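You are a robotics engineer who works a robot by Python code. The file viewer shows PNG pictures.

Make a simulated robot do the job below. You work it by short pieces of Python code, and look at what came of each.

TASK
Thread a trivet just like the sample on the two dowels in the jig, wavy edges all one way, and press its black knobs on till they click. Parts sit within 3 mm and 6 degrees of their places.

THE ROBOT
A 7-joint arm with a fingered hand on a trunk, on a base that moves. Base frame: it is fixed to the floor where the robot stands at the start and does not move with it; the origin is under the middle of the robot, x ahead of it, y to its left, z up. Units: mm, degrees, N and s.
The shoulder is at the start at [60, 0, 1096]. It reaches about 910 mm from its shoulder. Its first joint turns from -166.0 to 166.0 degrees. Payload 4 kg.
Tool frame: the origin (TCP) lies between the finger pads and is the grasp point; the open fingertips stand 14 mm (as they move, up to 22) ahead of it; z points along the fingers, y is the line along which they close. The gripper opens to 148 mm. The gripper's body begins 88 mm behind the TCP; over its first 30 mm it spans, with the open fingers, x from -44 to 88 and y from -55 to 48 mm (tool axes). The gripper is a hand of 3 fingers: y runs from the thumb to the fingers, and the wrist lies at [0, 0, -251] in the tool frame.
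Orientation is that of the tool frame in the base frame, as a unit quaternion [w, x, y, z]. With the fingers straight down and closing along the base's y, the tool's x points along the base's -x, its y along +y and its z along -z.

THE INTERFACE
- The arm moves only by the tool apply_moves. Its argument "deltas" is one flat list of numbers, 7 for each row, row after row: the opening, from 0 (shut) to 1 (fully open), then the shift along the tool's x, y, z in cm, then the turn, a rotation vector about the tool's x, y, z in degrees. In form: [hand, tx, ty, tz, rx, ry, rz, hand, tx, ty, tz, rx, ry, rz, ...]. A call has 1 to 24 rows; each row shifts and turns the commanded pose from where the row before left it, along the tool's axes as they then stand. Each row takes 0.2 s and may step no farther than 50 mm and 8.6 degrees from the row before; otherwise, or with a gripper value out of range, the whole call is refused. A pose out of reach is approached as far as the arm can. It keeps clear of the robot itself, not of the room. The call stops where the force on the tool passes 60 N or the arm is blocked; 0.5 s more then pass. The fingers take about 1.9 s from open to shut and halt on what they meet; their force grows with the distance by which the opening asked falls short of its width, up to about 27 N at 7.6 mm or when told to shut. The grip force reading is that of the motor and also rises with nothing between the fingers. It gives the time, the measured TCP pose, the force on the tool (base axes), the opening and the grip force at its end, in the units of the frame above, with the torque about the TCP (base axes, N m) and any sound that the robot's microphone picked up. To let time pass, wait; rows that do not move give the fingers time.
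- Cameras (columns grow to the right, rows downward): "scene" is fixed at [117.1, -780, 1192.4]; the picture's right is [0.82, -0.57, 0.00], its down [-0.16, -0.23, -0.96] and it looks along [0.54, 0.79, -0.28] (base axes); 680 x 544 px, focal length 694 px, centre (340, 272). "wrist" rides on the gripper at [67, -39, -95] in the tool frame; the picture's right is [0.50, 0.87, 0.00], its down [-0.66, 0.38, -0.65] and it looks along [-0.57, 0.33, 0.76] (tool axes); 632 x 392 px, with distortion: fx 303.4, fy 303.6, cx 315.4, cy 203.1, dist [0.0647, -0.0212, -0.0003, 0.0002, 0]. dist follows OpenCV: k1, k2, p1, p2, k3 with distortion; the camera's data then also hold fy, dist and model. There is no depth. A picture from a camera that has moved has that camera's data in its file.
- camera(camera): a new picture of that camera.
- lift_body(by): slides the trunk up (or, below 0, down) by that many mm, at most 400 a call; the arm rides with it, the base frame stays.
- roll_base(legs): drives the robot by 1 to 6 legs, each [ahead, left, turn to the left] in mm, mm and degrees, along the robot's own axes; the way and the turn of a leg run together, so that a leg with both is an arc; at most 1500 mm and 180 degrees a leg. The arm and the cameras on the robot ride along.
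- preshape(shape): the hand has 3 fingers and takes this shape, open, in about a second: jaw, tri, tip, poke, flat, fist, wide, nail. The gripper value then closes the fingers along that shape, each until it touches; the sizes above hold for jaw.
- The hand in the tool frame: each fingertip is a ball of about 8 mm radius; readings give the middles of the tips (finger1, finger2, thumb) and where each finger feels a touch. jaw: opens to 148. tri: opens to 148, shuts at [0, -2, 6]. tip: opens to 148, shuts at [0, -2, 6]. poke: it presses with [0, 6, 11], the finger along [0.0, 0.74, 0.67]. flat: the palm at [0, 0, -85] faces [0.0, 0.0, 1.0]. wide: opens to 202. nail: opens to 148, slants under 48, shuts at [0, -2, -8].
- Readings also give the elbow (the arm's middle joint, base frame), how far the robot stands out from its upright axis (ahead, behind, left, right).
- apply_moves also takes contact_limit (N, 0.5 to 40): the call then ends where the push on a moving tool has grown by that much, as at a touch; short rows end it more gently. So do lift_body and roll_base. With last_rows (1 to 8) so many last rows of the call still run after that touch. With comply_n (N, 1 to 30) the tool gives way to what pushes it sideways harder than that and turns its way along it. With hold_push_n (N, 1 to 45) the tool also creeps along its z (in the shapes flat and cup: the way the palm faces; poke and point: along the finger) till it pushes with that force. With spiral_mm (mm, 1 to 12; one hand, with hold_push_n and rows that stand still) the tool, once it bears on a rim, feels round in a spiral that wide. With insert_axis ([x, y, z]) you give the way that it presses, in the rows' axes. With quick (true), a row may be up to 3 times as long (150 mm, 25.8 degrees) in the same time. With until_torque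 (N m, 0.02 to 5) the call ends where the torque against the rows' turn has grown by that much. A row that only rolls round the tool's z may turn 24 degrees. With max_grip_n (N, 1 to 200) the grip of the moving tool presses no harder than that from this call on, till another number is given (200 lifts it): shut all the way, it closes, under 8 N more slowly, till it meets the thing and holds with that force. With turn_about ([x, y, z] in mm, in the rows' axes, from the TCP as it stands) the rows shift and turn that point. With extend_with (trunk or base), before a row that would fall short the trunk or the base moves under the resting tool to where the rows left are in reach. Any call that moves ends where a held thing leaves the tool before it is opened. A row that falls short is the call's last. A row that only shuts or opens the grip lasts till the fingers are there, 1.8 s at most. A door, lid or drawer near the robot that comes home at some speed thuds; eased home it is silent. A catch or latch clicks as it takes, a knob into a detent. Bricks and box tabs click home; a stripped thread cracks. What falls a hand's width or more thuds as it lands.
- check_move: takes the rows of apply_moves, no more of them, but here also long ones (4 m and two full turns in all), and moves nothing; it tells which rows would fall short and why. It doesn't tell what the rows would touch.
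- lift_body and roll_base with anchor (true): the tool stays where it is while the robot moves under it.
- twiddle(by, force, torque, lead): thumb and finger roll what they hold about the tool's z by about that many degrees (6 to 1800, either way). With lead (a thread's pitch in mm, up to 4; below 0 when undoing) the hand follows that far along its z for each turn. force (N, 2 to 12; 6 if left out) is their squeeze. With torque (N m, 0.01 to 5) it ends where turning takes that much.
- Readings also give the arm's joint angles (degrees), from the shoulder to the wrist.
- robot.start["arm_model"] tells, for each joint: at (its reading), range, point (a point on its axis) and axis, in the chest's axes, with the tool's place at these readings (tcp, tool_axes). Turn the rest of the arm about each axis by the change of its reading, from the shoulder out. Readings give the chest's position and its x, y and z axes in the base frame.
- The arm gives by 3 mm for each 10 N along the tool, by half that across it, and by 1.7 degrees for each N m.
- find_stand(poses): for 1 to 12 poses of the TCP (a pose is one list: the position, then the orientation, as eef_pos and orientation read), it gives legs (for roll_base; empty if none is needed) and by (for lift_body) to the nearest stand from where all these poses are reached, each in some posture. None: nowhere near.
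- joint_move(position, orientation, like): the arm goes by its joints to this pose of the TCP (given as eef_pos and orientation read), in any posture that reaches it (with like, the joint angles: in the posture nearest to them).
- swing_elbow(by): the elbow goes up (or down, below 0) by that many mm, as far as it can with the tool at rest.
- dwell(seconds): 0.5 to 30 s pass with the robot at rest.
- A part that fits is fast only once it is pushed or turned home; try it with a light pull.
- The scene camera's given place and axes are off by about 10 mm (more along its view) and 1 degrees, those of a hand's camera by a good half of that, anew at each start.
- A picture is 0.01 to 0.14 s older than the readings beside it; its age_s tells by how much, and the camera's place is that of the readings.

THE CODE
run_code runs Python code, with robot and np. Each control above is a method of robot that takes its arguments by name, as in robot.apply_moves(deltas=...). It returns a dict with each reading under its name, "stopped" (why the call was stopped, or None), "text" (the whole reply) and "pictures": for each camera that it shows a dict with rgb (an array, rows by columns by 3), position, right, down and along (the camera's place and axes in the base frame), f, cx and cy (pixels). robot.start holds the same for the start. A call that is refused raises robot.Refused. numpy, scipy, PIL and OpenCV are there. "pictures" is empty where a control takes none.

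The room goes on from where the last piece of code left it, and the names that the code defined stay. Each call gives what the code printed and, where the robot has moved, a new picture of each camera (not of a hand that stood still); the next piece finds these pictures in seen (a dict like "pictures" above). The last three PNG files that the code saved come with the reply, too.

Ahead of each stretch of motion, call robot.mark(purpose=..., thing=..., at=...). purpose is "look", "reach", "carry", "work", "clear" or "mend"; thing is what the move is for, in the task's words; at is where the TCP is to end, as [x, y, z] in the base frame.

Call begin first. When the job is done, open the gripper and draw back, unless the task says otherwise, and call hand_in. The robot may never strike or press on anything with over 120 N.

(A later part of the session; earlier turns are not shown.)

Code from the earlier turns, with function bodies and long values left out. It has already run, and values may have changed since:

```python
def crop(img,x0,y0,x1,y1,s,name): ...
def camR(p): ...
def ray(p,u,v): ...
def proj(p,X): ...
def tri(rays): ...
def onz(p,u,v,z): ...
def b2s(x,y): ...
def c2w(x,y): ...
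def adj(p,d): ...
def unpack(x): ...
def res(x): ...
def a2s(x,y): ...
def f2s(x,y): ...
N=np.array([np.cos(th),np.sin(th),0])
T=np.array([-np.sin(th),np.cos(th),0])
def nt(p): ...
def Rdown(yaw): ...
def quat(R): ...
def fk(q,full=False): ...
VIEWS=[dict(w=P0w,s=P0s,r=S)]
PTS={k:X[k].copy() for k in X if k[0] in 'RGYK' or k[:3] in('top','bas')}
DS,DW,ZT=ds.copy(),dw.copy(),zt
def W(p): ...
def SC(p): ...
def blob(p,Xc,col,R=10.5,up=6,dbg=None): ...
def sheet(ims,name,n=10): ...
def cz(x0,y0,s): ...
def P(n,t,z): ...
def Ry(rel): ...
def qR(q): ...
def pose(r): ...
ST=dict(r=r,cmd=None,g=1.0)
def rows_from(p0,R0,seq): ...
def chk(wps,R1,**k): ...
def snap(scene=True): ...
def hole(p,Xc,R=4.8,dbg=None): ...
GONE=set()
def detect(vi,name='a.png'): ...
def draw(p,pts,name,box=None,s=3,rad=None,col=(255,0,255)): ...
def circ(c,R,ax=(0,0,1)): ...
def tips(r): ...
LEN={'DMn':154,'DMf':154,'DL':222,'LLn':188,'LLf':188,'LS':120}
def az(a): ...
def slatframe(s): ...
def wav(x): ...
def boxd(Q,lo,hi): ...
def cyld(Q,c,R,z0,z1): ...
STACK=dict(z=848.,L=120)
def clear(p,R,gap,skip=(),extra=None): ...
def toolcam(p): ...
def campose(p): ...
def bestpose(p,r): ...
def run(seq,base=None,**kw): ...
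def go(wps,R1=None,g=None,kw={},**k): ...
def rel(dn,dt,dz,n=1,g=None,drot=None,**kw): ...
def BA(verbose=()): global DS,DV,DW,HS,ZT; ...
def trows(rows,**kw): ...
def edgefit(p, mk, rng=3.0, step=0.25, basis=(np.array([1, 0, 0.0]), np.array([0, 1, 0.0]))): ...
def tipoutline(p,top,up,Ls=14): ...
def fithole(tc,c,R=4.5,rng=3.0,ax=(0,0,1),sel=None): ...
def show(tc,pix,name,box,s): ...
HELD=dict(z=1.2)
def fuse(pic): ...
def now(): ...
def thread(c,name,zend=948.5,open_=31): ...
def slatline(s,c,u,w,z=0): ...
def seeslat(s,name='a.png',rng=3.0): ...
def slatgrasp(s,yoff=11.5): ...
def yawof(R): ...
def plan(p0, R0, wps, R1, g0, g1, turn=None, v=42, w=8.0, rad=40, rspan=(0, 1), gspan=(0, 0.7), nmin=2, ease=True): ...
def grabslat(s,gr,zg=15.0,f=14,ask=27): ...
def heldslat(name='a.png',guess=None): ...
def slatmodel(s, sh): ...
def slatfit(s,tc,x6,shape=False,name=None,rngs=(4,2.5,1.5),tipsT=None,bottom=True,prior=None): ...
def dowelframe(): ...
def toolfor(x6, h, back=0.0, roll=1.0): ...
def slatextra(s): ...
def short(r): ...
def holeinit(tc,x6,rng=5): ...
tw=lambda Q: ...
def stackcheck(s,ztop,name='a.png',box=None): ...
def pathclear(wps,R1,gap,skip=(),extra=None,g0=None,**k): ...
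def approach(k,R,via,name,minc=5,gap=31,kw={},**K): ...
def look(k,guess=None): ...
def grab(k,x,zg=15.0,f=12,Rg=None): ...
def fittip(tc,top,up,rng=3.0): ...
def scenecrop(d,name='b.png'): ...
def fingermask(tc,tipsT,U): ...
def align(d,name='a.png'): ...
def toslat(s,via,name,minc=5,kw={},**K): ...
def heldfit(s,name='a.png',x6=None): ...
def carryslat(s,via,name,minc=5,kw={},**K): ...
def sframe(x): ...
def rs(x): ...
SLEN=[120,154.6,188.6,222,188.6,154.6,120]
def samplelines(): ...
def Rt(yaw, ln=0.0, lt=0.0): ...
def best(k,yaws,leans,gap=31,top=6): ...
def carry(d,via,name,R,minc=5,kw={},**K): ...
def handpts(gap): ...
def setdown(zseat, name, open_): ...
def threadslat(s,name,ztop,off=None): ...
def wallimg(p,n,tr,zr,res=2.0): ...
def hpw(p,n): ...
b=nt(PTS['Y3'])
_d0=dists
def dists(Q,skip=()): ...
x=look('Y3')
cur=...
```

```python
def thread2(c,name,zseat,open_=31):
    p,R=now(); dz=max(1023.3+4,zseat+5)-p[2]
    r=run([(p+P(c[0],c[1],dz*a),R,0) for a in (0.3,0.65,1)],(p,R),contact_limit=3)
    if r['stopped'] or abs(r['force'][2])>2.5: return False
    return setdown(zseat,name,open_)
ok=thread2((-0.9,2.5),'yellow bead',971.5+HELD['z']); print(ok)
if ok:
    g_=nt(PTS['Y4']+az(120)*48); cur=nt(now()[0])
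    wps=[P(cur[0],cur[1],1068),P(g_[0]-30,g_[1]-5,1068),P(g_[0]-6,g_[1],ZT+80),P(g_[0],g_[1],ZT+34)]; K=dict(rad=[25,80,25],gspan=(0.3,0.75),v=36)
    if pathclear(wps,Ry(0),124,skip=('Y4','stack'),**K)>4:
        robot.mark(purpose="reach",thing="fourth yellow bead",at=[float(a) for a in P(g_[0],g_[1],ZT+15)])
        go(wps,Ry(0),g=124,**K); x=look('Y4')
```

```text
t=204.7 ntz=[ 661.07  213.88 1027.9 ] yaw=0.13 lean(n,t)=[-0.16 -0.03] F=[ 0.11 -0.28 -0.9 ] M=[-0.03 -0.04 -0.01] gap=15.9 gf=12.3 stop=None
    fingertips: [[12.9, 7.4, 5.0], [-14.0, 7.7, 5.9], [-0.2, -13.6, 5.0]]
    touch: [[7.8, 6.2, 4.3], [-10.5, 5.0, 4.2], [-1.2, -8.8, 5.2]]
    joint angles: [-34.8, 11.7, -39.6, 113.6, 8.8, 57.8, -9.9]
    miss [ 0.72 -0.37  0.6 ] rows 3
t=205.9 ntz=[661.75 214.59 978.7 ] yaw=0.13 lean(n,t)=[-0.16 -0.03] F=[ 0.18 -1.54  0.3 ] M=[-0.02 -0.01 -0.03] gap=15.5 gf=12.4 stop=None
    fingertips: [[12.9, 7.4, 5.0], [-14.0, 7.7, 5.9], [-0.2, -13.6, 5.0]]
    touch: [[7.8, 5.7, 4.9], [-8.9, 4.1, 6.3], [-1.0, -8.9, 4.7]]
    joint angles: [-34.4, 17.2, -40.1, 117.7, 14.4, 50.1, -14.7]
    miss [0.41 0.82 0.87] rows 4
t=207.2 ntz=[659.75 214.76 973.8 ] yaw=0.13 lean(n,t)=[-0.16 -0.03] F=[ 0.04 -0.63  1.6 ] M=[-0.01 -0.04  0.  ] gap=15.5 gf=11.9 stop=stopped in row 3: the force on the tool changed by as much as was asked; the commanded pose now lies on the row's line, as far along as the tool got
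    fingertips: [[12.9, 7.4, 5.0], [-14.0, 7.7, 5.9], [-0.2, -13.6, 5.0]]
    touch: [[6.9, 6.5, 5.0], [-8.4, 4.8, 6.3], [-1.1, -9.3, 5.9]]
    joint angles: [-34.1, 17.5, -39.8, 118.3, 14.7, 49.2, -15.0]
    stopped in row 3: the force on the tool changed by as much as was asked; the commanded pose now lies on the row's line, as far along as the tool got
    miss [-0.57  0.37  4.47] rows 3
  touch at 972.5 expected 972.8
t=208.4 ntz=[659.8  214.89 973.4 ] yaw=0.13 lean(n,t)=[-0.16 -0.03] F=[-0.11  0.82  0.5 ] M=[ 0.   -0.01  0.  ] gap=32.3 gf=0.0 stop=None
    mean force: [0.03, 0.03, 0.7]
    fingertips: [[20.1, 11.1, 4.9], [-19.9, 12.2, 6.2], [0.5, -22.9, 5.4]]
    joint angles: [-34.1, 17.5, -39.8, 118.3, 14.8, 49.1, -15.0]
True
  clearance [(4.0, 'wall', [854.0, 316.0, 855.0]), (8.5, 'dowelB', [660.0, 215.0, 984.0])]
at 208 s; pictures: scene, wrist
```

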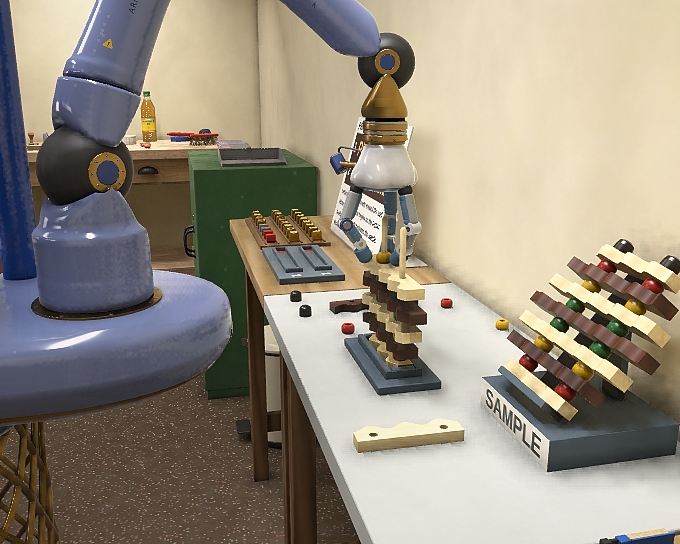

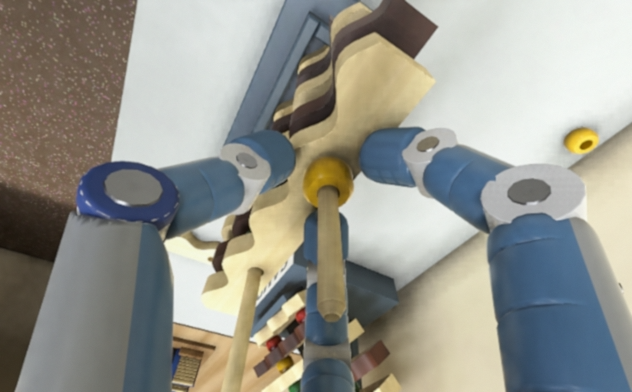

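```python
robot.mark(purpose="reach",thing="fourth yellow bead",at=[float(a) for a in P(g_[0],g_[1],ZT+15)])
wps=[P(cur[0],cur[1],1068),P(g_[0]-30,g_[1]-5,1068),P(g_[0]-8,g_[1],ZT+80),P(g_[0]-2,g_[1],ZT+34)]
go(wps,Ry(0),g=124,**K); x=look('Y4')
```

```text
t=211.9 ntz=[851.77 316.14 856.2 ] yaw=0.13 lean(n,t)=[-0.1   0.06] F=[-0.63 -0.04  0.  ] M=[ 0.03 -0.02  0.02] gap=123.7 gf=0.0 stop=None
    fingertips: [[60.0, 34.8, 6.1], [-60.0, 34.9, 5.3], [0.2, -70.0, 5.3]]
    joint angles: [-25.5, 57.9, -28.9, 70.5, 28.7, 58.5, -7.6]
    miss [-0.23  0.17  1.2 ] rows 15
  seen Y4 [877.72 275.07 828.  ] shift [-0.28  0.67] size 11.1
at 212 s; pictures: scene, wrist
```

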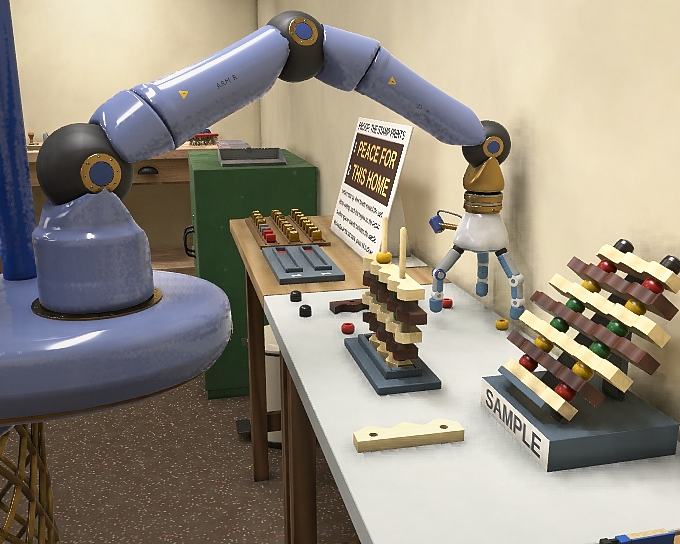

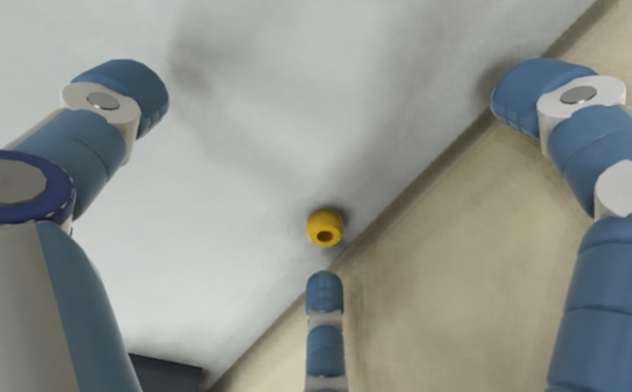

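```python
p,R=now(); x=look('Y4'); tgt=x+az(120.1)*47.5; tgt[2]=ZT+15.0; print(nt(tgt))
r=run([(np.r_[tgt[:2],p[2]-8],R,ST['g']),(tgt,R,ST['g'])],(p,R),contact_limit=4)
if not r['stopped']:
    r=robot.apply_moves(deltas=[72/148,0,0,0,0,0,0],max_grip_n=12); ST['r']=r; ST['g']=72/148; short(r)
    p,R=now(); x=look('Y4',np.r_[p[:2],ZT+7]+az(-60)*26); xt=R.T@(x-p); print(xt,'sideways',xt@np.array([0.5,0.866,0]))
```

```text
seen Y4 [877.7  275.06 828.  ] shift [-0.3   0.66] size 11.1
[853.88 316.15 836.  ]
t=213.0 ntz=[854.72 316.03 836.5 ] yaw=0.06 lean(n,t)=[ 0.1  -0.06] F=[0.04 0.45 0.7 ] M=[-0.01  0.03  0.02] gap=123.7 gf=0.1 stop=None
    fingertips: [[60.0, 34.8, 6.1], [-60.0, 34.9, 5.3], [0.2, -70.0, 5.3]]
    joint angles: [-25.0, 59.9, -28.1, 69.8, 29.1, 57.1, -7.6]
    miss [ 0.85 -0.13  0.5 ] rows 2
t=214.9 ntz=[854.69 316.12 836.7 ] yaw=0.22 lean(n,t)=[0.06 0.1 ] F=[ 0.24 -0.33 -0.8 ] M=[ 0.   -0.01  0.02] gap=71.0 gf=0.1 stop=None
    mean force: [0.05, -0.01, -0.1]
    fingertips: [[37.3, 20.2, 6.1], [-37.5, 21.9, 5.9], [-1.0, -43.0, 6.6]]
    joint angles: [-25.0, 59.9, -28.1, 69.8, 29.1, 57.0, -7.6]
  seen Y4 [864.12 297.03 828.  ] shift [-3.94  2.63] size 11.4
[-20.03   8.74   8.78] sideways -2.4444294608518295
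at 215 s; pictures: scene, wrist
```

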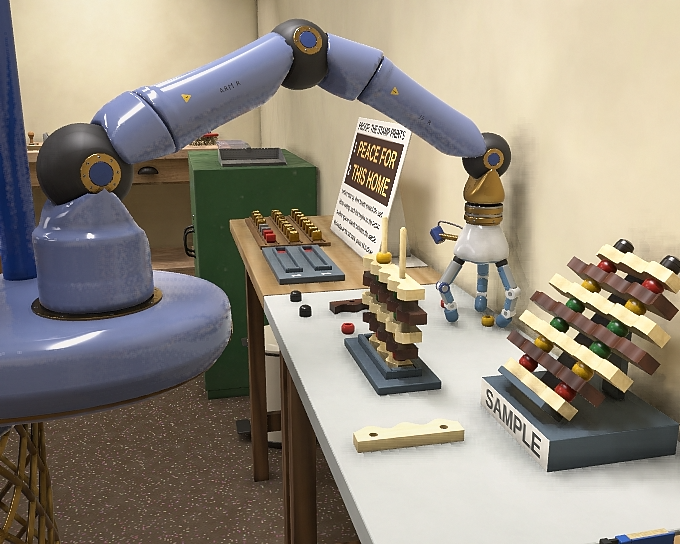

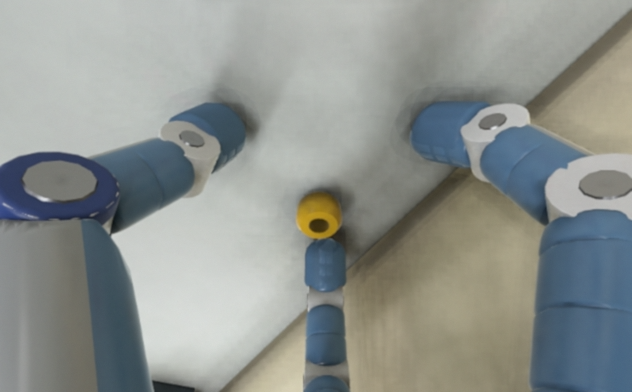

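```python
r=robot.apply_moves(deltas=[62/148,-0.13,-0.22,0,0,0,0, 33/148,0,0,0,0,0,0],max_grip_n=12); ST['r']=r; ST['g']=33/148; short(r)
p,R=now(); x=look('Y4',np.r_[p[:2],ZT+7]); xt=R.T@(x-p); print(xt)
if np.linalg.norm(xt[:2])<7:
    r=robot.apply_moves(deltas=[0,0,0,0,0,0,0],max_grip_n=12); ST['r']=r; ST['g']=0; short(r)
    p,R=now(); HELD.clear(); HELD['z']=p[2]-ZT-14; GONE.add('Y4'); print(HELD)
    if 12<r['finger_gap']<21:
        cur=nt(p); c=carry('A',[P(cur[0]-3,cur[1],880),P(775,240,1078)],'yellow bead onto the near dowel',Ry(0),rad=[25,70,15])
```

```text
t=217.0 ntz=[852.34 314.97 836.3 ] yaw=0.22 lean(n,t)=[0.06 0.1 ] F=[-0.37 -0.15 -0.1 ] M=[ 0.    0.   -0.01] gap=32.0 gf=0.0 stop=None
    fingertips: [[21.2, 11.3, 6.3], [-20.9, 12.0, 5.9], [-0.3, -23.7, 6.5]]
    joint angles: [-25.1, 59.5, -28.1, 70.7, 29.1, 56.6, -7.9]
  seen Y4 [853.41 312.07 828.  ] shift [ 1.2  -3.97] size 10.5
[-4.    1.12  7.35]
t=218.1 ntz=[852.34 314.97 836.3 ] yaw=0.22 lean(n,t)=[0.06 0.1 ] F=[-0.24  0.33  0.2 ] M=[ 0.01 -0.01 -0.03] gap=14.3 gf=11.8 stop=None
    mean force: [-0.06, -0.17, 0.47]
    fingertips: [[13.0, 7.4, 5.6], [-14.4, 8.2, 5.7], [0.2, -12.8, 6.3]]
    touch: [[8.2, 6.5, 6.1], [-10.3, 4.7, 6.6], [-0.6, -8.4, 6.4]]
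    joint angles: [-25.1, 59.5, -28.1, 70.7, 29.1, 56.6, -7.9]
{'z': np.float64(0.30202748007434366)}
  clearance [(10.4, 'wall', [851.0, 316.0, 847.0]), (27.0, 'dowelA', [662.0, 133.0, 1062.0]), (54.6, 'dowelB', [708.0, 176.0, 1076.0])]
t=221.0 ntz=[ 659.51  130.18 1065.9 ] yaw=0.06 lean(n,t)=[0.06 0.1 ] F=[-0.2   0.24  0.2 ] M=[ 0.04 -0.02  0.01] gap=14.5 gf=11.6 stop=None
    fingertips: [[12.3, 8.1, 5.9], [-14.5, 8.1, 4.9], [0.1, -11.5, 5.1]]
    touch: [[8.3, 6.2, 6.1], [-10.4, 6.0, 4.7], [-0.4, -7.4, 4.9]]
    joint angles: [-24.9, 10.3, -42.3, 108.1, 7.8, 64.3, -21.2]
    miss [-2.   -2.33  3.4 ] rows 12
  dowels used 1 offset from pose (n,t) [-0.3  0.1] 0.3 | hole [-1.2  2.2  0.3] 0.87 | correction n,t [  0.04   3.13 -41.95]
at 221 s; pictures: scene, wrist, a.png, b.png
```

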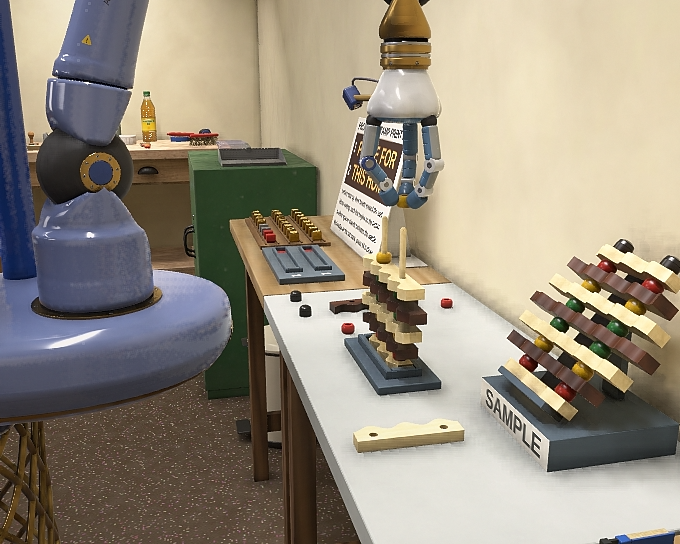

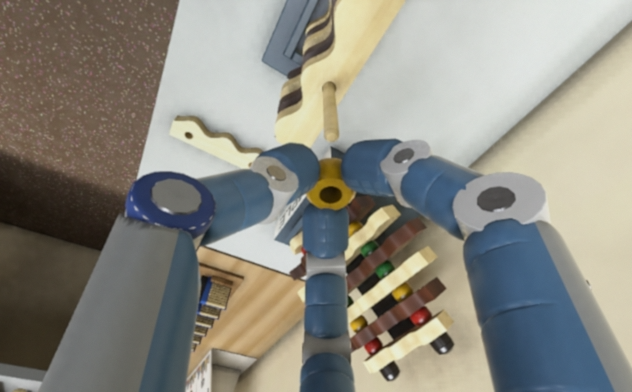

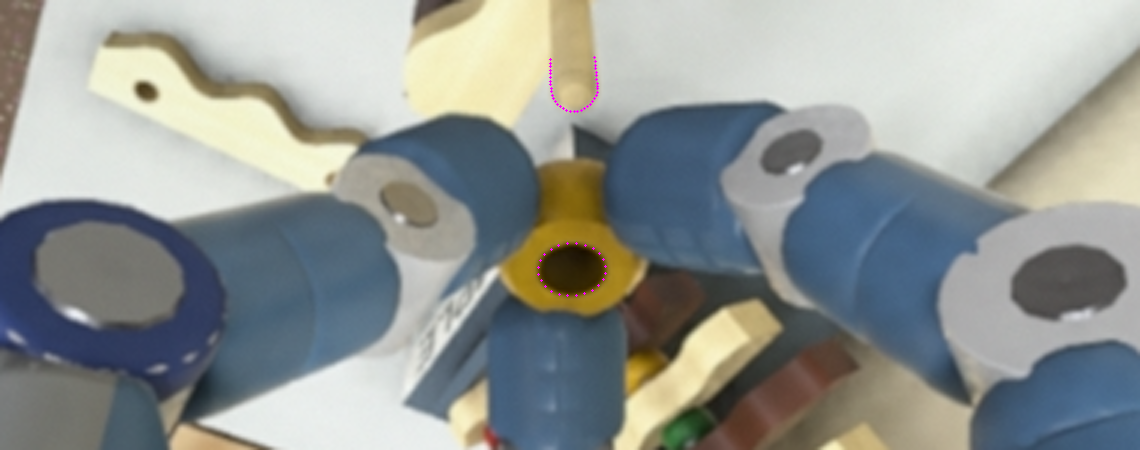

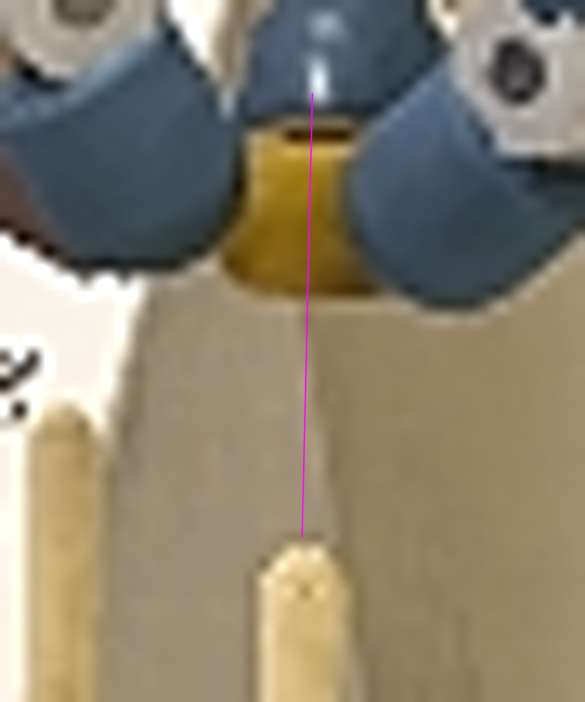

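```python
ok=thread2((0.05,2.9),'yellow bead',972.0); print(ok)
if ok:
    cur=nt(now()[0]); g_=nt(slatgrasp('DMf')[0])
    gr=toslat('DMf',[P(cur[0],cur[1],1070),P(g_[0]-8,g_[1]-35,1062)],'second medium dark slat',minc=1,rad=[28,90,25],rspan=(0.15,0.8),gspan=(0.3,0.7),w=13,kw=dict(quick=True),v=44)
```

```text
t=223.0 ntz=[ 659.53  135.24 1027.6 ] yaw=0.22 lean(n,t)=[0.16 0.03] F=[ 0.09  0.04 -0.2 ] M=[-0.01 -0.05 -0.01] gap=14.6 gf=11.3 stop=None
    fingertips: [[12.3, 8.1, 5.9], [-14.5, 8.1, 4.9], [0.1, -11.5, 5.1]]
    touch: [[7.6, 6.0, 5.1], [-10.1, 6.0, 5.7], [-0.6, -7.8, 5.0]]
    joint angles: [-26.2, 13.9, -44.0, 112.1, 11.4, 58.3, -23.9]
    miss [0.53 1.7  0.3 ] rows 3
t=224.2 ntz=[660.78 134.56 978.2 ] yaw=0.06 lean(n,t)=[-0.1   0.06] F=[-0.13  0.59  0.2 ] M=[ 0.05 -0.01  0.01] gap=14.6 gf=12.3 stop=None
    fingertips: [[12.8, 7.5, 5.5], [-13.7, 9.6, 5.5], [0.1, -11.5, 5.1]]
    touch: [[7.4, 7.1, 5.2], [-10.6, 5.4, 5.0], [-1.0, -7.0, 4.9]]
    joint angles: [-23.1, 18.8, -41.4, 116.2, 16.1, 50.6, -27.9]
    miss [0.86 0.34 1.2 ] rows 4
t=225.3 ntz=[659.59 134.84 974.5 ] yaw=0.06 lean(n,t)=[0.06 0.1 ] F=[0.17 0.39 1.3 ] M=[-0.03  0.01 -0.01] gap=14.6 gf=12.2 stop=stopped in row 3: the force on the tool changed by as much as was asked; the commanded pose now lies on the row's line, as far along as the tool got
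    fingertips: [[12.8, 7.5, 5.5], [-13.7, 9.6, 5.5], [0.1, -11.5, 5.1]]
    touch: [[7.4, 7.2, 4.8], [-10.0, 6.1, 4.6], [-1.6, -7.1, 4.8]]
    joint angles: [-22.8, 19.2, -41.1, 116.5, 16.5, 49.9, -28.2]
    stopped in row 3: the force on the tool changed by as much as was asked; the commanded pose now lies on the row's line, as far along as the tool got
    miss [-0.18 -0.18  6.  ] rows 3
  touch at 972.9 expected 972.0
t=226.5 ntz=[659.68 134.87 974.2 ] yaw=0.06 lean(n,t)=[0.06 0.1 ] F=[0.54 0.54 0.5 ] M=[ 0.04  0.03 -0.02] gap=31.3 gf=0.1 stop=None
    mean force: [-0.1, 0.23, 0.66]
    fingertips: [[19.8, 12.6, 5.5], [-20.5, 11.2, 5.5], [-0.2, -22.9, 5.4]]
    joint angles: [-22.8, 19.2, -41.0, 116.5, 16.5, 49.8, -28.2]
True
  grasp [709.57 420.98 834.93] -84.7 (60.4, 'R4')
  clearance [(7.7, 'dowelA', [660.0, 136.0, 985.0]), (30.7, 'dowelB', [677.0, 239.0, 1067.0]), (68.5, 'R4', [710.0, 421.0, 856.0]), (97.3, 'stack', [697.0, 355.0, 1051.0])]
t=229.7 ntz=[710.88 419.47 858.  ] yaw=-84.74 lean(n,t)=[-0.08 -0.14] F=[-0.41 -0.05  0.  ] M=[-0.01 -0.03  0.01] gap=54.4 gf=0.1 stop=None
    fingertips: [[29.7, 18.1, 7.1], [-30.1, 17.4, 6.4], [0.2, -35.0, 5.4]]
    joint angles: [-51.1, 45.1, -35.5, 100.9, 35.0, 45.5, 82.3]
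    miss [ 1.31 -1.51  2.  ] rows 14
  hole 0 [668.45 426.6  834.93] shift [-0.13 -1.62] 0.95
  hole 1 [747.75 434.66 834.94] shift [-0.4  -1.95] 0.85
  spacing 79.71
  grasp now [709.27 419.19 834.93] -84.89
at 230 s; pictures: scene, wrist, a.png
```

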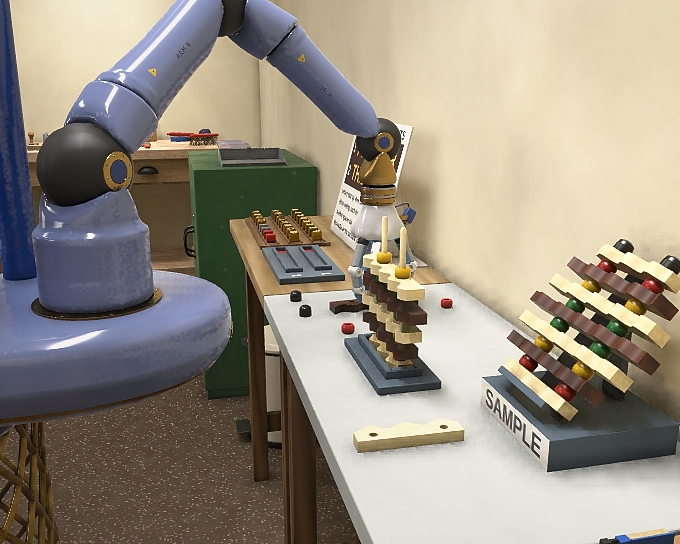

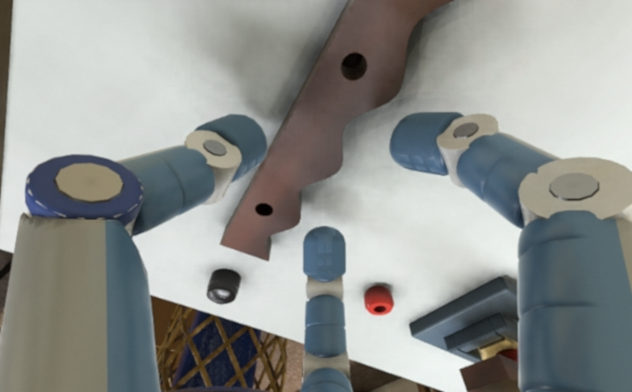

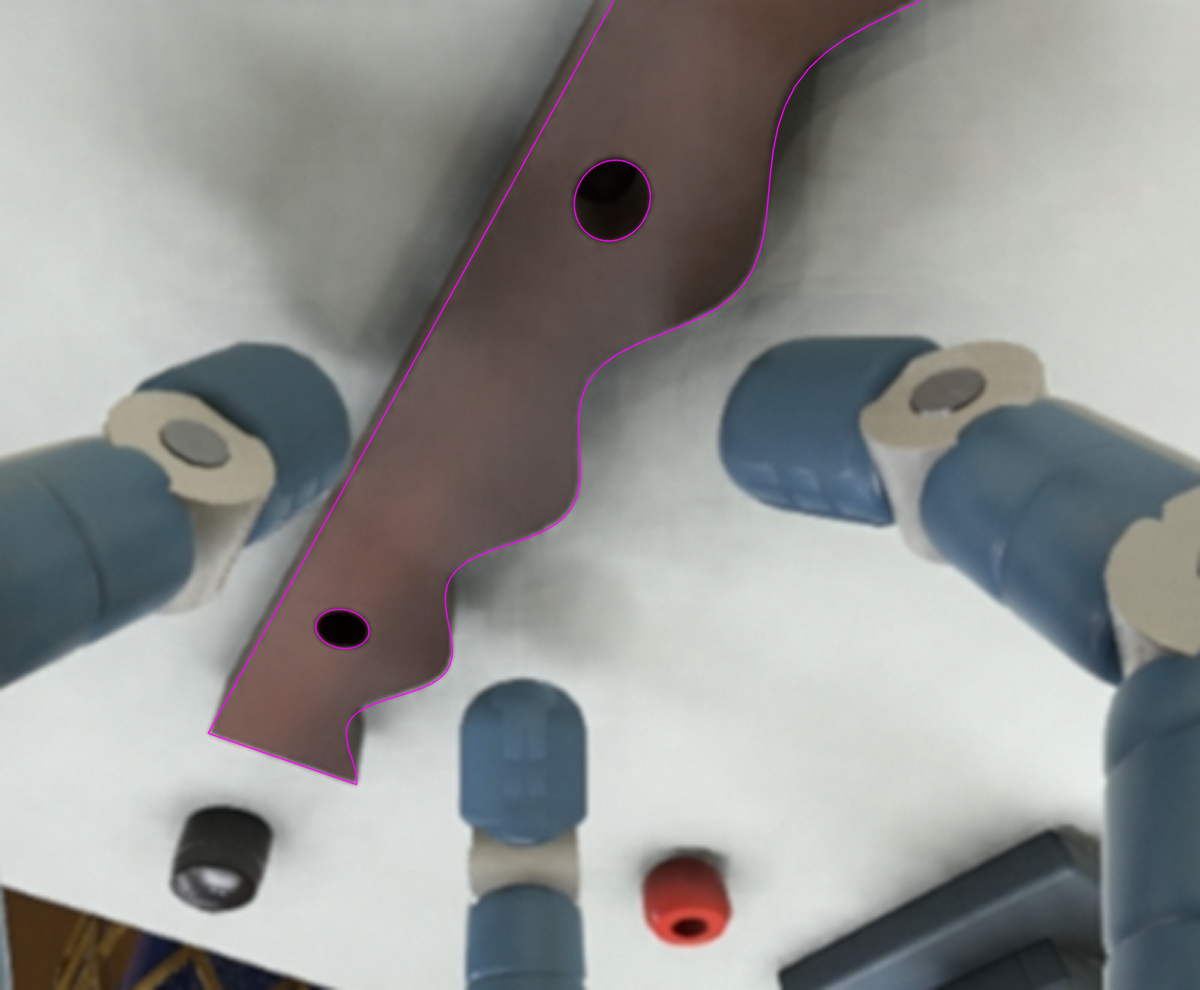

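```python
VIEWS.append(dict(w=seen['wrist'],s=seen['scene'],r=ST['r'])); VDF=len(VIEWS)-1
LEN['DMf']=154
if grabslat('DMf',gr):
    x=heldfit('DMf','c.png'); cur=nt(now()[0]); HELD['x'][1]-=1.7
    x=carryslat('DMf',[P(cur[0],cur[1],920),P(672,365,1066),P(630,200,1066)],'second medium dark slat onto the dowels',rad=[30,70,30],rspan=(0.12,0.97),v=40)
```

```text
t=230.9 ntz=[709.95 419.64 834.8 ] yaw=-85.10 lean(n,t)=[ 0.05 -0.22] F=[ 0.46 -0.35  0.3 ] M=[ 0.03  0.01 -0.01] gap=54.4 gf=0.2 stop=None
    fingertips: [[29.7, 18.1, 7.1], [-30.1, 17.4, 6.4], [0.2, -35.0, 5.4]]
    joint angles: [-50.1, 47.3, -33.8, 101.3, 36.6, 42.9, 81.6]
    miss [ 0.69  0.45 -1.2 ] rows 2
t=233.0 ntz=[709.29 424.01 833.9 ] yaw=-85.10 lean(n,t)=[ 0.03 -0.11] F=[ 0.2  0.3 -0.8] M=[0.01 0.04 0.01] gap=31.9 gf=14.0 stop=None
    mean force: [-0.14, 0.26, 0.17]
    fingertips: [[13.7, 10.9, 3.3], [-13.4, 11.1, 3.8], [0.7, -24.0, 5.3]]
    touch: [[11.6, 7.6, 3.5], [-11.2, 6.0, 4.1], [-0.7, -18.3, 5.7]]
    joint angles: [-50.6, 47.5, -33.7, 100.9, 36.6, 43.1, 82.3]
  top of it at tool z -1.2
  holes [-39.3  -8.3  -1.2] [40.2 -8.6 -1.2]
  fit [ 0.07 -8.28 -0.53 -2.29  0.   -0.21] sd [0.05 0.05 0.13 0.25 0.09 0.04] rms 0.42 n 175
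  clearance [(21.0, 'dowelB', [634.0, 173.0, 1056.0]), (26.9, 'dowelA', [632.0, 195.0, 1063.0]), (36.7, 'K1', [709.0, 424.0, 846.0]), (95.2, 'stack', [672.0, 355.0, 1050.0])]
t=236.6 ntz=[ 635.2   173.13 1057.2 ] yaw=-180.35 lean(n,t)=[1.97 0.05] F=[ 0.59 -0.41 -0.2 ] M=[ 0.01  0.03 -0.01] gap=33.2 gf=14.2 stop=None
    fingertips: [[15.0, 8.5, 3.2], [-14.0, 8.0, 3.7], [-0.6, -25.8, 4.8]]
    touch: [[12.0, 4.1, 3.5], [-12.5, 3.7, 4.1], [0.6, -21.0, 4.9]]
    joint angles: [-70.4, 16.7, -88.4, 116.8, 19.7, 62.1, 152.9]
    miss [0.83 0.44 1.03] rows 16
  holes [-40.33  -9.83  -0.53] [ 40.57 -10.83  -0.52]
  fit [  0.32 -10.25  -0.45  -2.44  -0.98  -0.43] sd [0.06 0.04 0.14 0.29 0.1  0.04] rms 0.47 n 167
  dowel offset by top face [-0.1  0.1 -0. ] 0.44 by outline [-1.59 -0.71 -0.06] 0.17
at 237 s; pictures: scene, wrist, c.png, a.png, b.png
```

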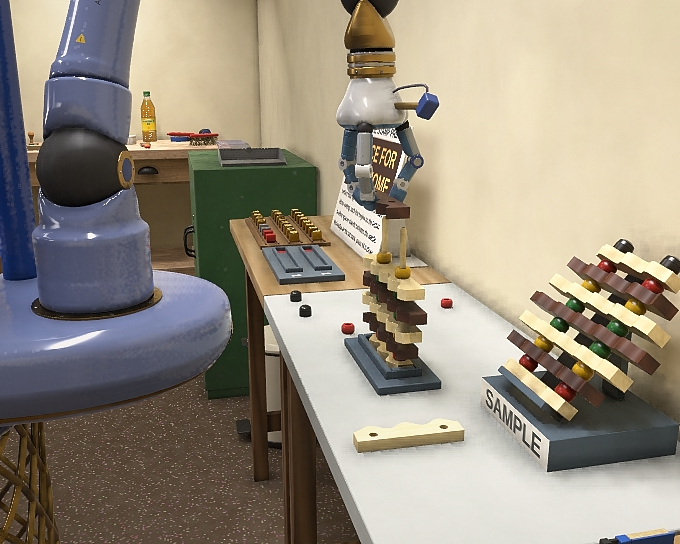

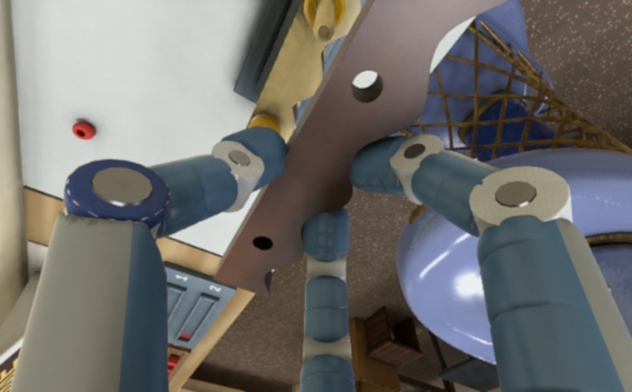

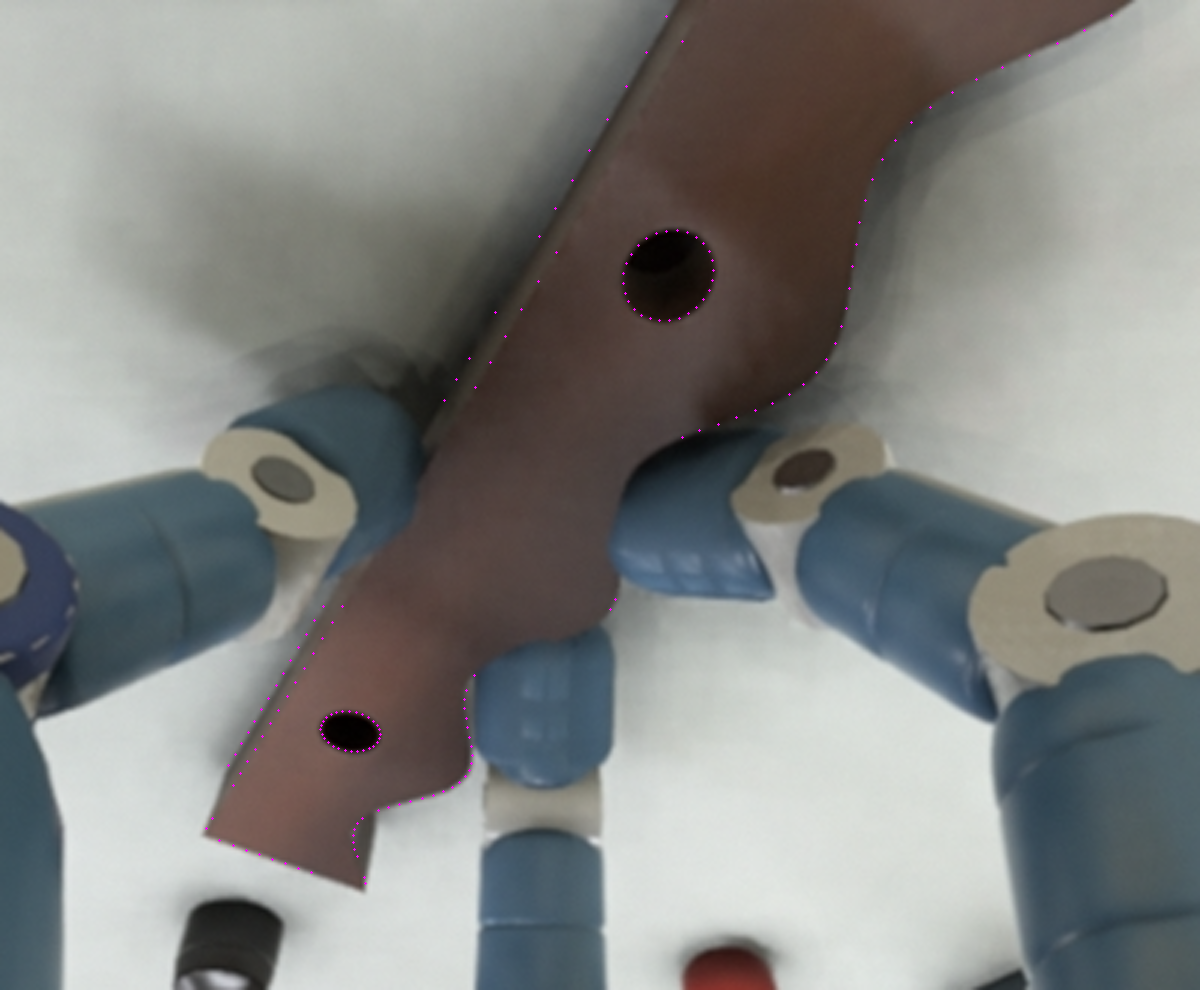

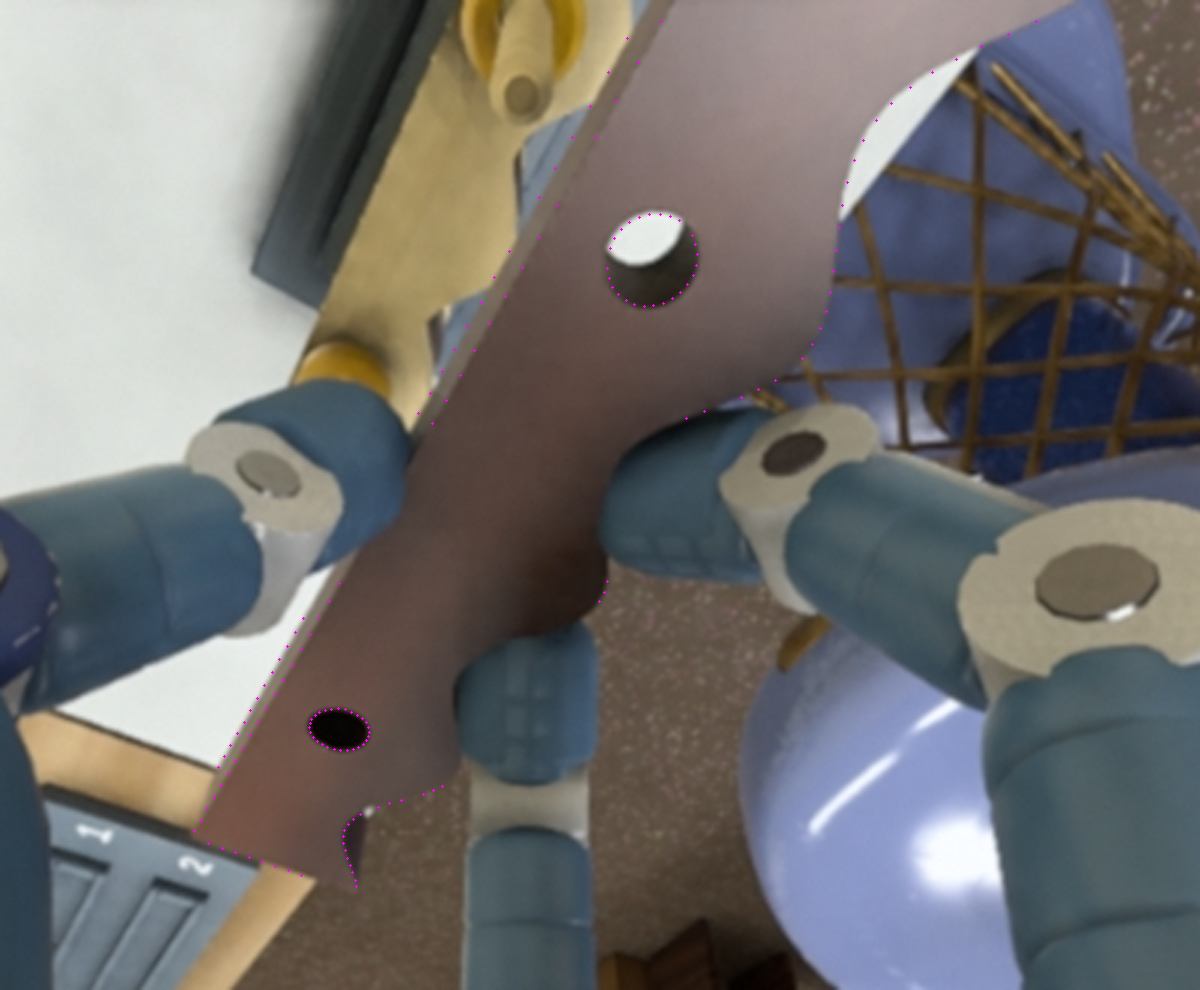

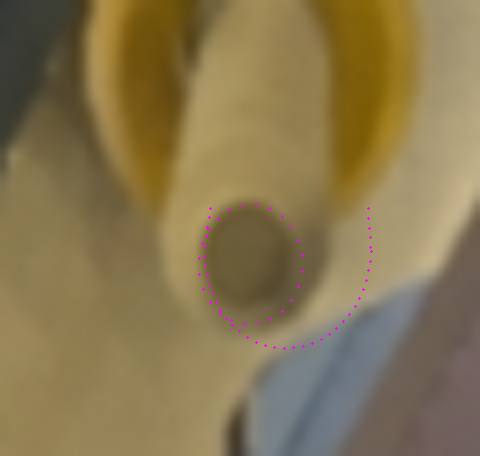

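```python
ok=threadslat('DMf','second medium dark slat',985.3,off=P(0.2,-0.2,0)); print(ok)
stackcheck('DMf',985.3,'b.png')
if ok:
    STACK['n']=6
    for l in (0,6,9): best('R3',range(-200,61,10),[(-l*0.38,l*0.92),(-l*0.7,l*0.7)],top=4)
    best('R4',range(-200,61,10),[(0,0)],top=10)
    for d in (16,22,28):
        o=[]
        for a in range(80,191,10):
            for y in (a-240,a-120,a-360):
                if -200<y<70:
                    R=Ry(y); gap=28+2*d; p=np.r_[PTS['R3'][:2],ZT+15]+az(a)*d
                    o.append((min(clear(p+[0,0,h],R,gap,('R3',)) for h in (0,10,20)),min(clear(p+[0,0,h],R,gap,('R3',)) for h in (40,60,80,110,140))[0],a,y))
        print(d,sorted(o,reverse=True)[:5])
```

```text
t=237.6 ntz=[ 651.1   173.22 1040.3 ] yaw=-181.24 lean(n,t)=[ 2.87 -1.28] F=[ 0.72 -0.47 -1.9 ] M=[0.01 0.   0.  ] gap=33.2 gf=14.0 stop=None
    fingertips: [[15.0, 8.5, 3.2], [-14.0, 8.0, 3.7], [-0.6, -25.8, 4.8]]
    touch: [[12.7, 3.8, 3.4], [-11.9, 3.9, 4.0], [-0.3, -21.0, 5.7]]
    joint angles: [-63.1, 20.5, -81.4, 116.2, 23.3, 59.6, 151.7]
    miss [-0.2   0.37 -0.41] rows 3
  holes [-39.68 -10.07  -1.14] [ 40.31 -10.53   0.24]
  fit [  0.25 -10.25  -0.38  -1.72  -0.86  -0.48] sd [0.05 0.04 0.12 0.27 0.09 0.04] rms 0.4 n 168
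  left to correct [ 0.34 -0.19  1.43] 0.37
t=238.9 ntz=[ 652.03  174.66 1019.6 ] yaw=-180.74 lean(n,t)=[ 2.69 -1.13] F=[-0.05  0.41 -0.3 ] M=[ 0.02 -0.01  0.02] gap=33.6 gf=13.9 stop=None
    fingertips: [[15.0, 8.5, 3.2], [-14.5, 8.0, 3.0], [-0.6, -25.8, 4.8]]
    touch: [[13.1, 4.3, 2.9], [-12.2, 4.3, 3.6], [0.3, -20.5, 4.9]]
    joint angles: [-59.9, 21.9, -78.0, 118.1, 25.5, 56.7, 149.4]
    miss [0.92 1.73 0.13] rows 3
t=240.0 ntz=[651.17 172.49 991.1 ] yaw=-180.73 lean(n,t)=[ 2.78 -1.2 ] F=[-0.98  0.04 -0.2 ] M=[-0.    0.06  0.02] gap=33.1 gf=13.8 stop=None
    fingertips: [[16.5, 6.6, 3.5], [-15.5, 6.6, 3.2], [0.3, -23.1, 3.6]]
    touch: [[13.0, 3.6, 6.2], [-15.8, 2.7, 10.2], [-0.2, -20.9, 3.6]]
    joint angles: [-55.3, 24.4, -73.2, 120.7, 29.4, 52.4, 146.1]
    miss [-0.98 -1.57  1.18] rows 3
t=241.1 ntz=[651.69 173.88 989.1 ] yaw=-180.74 lean(n,t)=[ 2.69 -1.13] F=[-0.39  0.71 -1.4 ] M=[ 0.04  0.01 -0.06] gap=29.8 gf=14.0 stop=stopped in row 3: the force on the tool changed by as much as was asked; the commanded pose now lies on the row's line, as far along as the tool got
    fingertips: [[11.8, 9.5, 2.2], [-10.5, 9.9, 3.3], [0.2, -22.1, 5.4]]
    touch: [[12.4, 4.2, 10.9], [-11.1, 5.0, 11.3], [-0.3, -20.9, 4.0]]
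    joint angles: [-54.9, 24.7, -72.6, 120.9, 29.8, 52.1, 145.9]
    stopped in row 3: the force on the tool changed by as much as was asked; the commanded pose now lies on the row's line, as far along as the tool got
    miss [0.38 1.91 7.68] rows 3
  touch at 987.2 expected 984.9
t=242.7 ntz=[651.73 173.79 989.6 ] yaw=-180.73 lean(n,t)=[ 2.78 -1.2 ] F=[-0.24  0.33  0.1 ] M=[-0.01  0.01  0.  ] gap=48.6 gf=0.1 stop=None
    mean force: [-0.06, 0.04, -0.33]
    fingertips: [[28.2, 16.0, 6.1], [-27.8, 16.3, 5.8], [0.0, -33.0, 5.8]]
    joint angles: [-55.0, 24.6, -72.7, 120.9, 29.8, 52.0, 145.9]
True
R3 [((-5.1, 'stack'), 40, 0.0, 0.0), ((-5.1, 'stack'), 40, 0.0, 0.0), ((-5.1, 'stack'), -80, 0.0, 0.0), ((-5.1, 'stack'), -80, 0.0, 0.0)]
R3 [((5.2, 'stack'), 40, -2.2800000000000002, 5.5200000000000005), ((5.2, 'stack'), -80, -2.2800000000000002, 5.5200000000000005), ((4.8, 'stack'), 50, -2.2800000000000002, 5.5200000000000005), ((4.8, 'stack'), 30, -2.2800000000000002, 5.5200000000000005)]
R3 [((10.8, 'stack'), 40, -3.42, 8.280000000000001), ((10.8, 'stack'), -80, -3.42, 8.280000000000001), ((10.5, 'stack'), 50, -3.42, 8.280000000000001), ((10.5, 'stack'), -70, -3.42, 8.280000000000001)]
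R4 [((29.4, 'wall'), 10, 0, 0), ((29.4, 'wall'), 0, 0, 0), ((29.3, 'wall'), -10, 0, 0), ((27.1, 'wall'), -20, 0, 0), ((26.3, 'wall'), 20, 0, 0), ((22.1, 'wall'), -30, 0, 0), ((21.5, 'wall'), 30, 0, 0), ((18.5, 'wall'), -40, 0, 0), ((18.1, 'wall'), 40, 0, 0), ((18.1, 'wall'), -200, 0, 0)]
16 [((8.1, 'stack'), 9.0, 80, -40), ((8.1, 'stack'), 9.0, 80, -160), ((7.8, 'stack'), 0.4, 140, 20), ((7.8, 'stack'), 0.4, 140, -100), ((7.1, 'stack'), 6.4, 150, 30)]
22 [((12.8, 'stack'), 7.9, 150, 30), ((12.8, 'stack'), 7.9, 150, -90), ((10.7, 'stack'), 14.2, 160, 40), ((10.7, 'stack'), 14.2, 160, -80), ((10.2, 'stack'), 10.2, 80, -40)]
28 [((14.9, 'K1'), 9.4, 150, 30), ((14.9, 'K1'), 9.4, 150, -90), ((13.7, 'stack'), 21.0, 170, 50), ((13.7, 'stack'), 21.0, 170, -70), ((13.3, 'K1'), 15.3, 160, 40)]
at 243 s; pictures: scene, wrist, a.png, b.png
```

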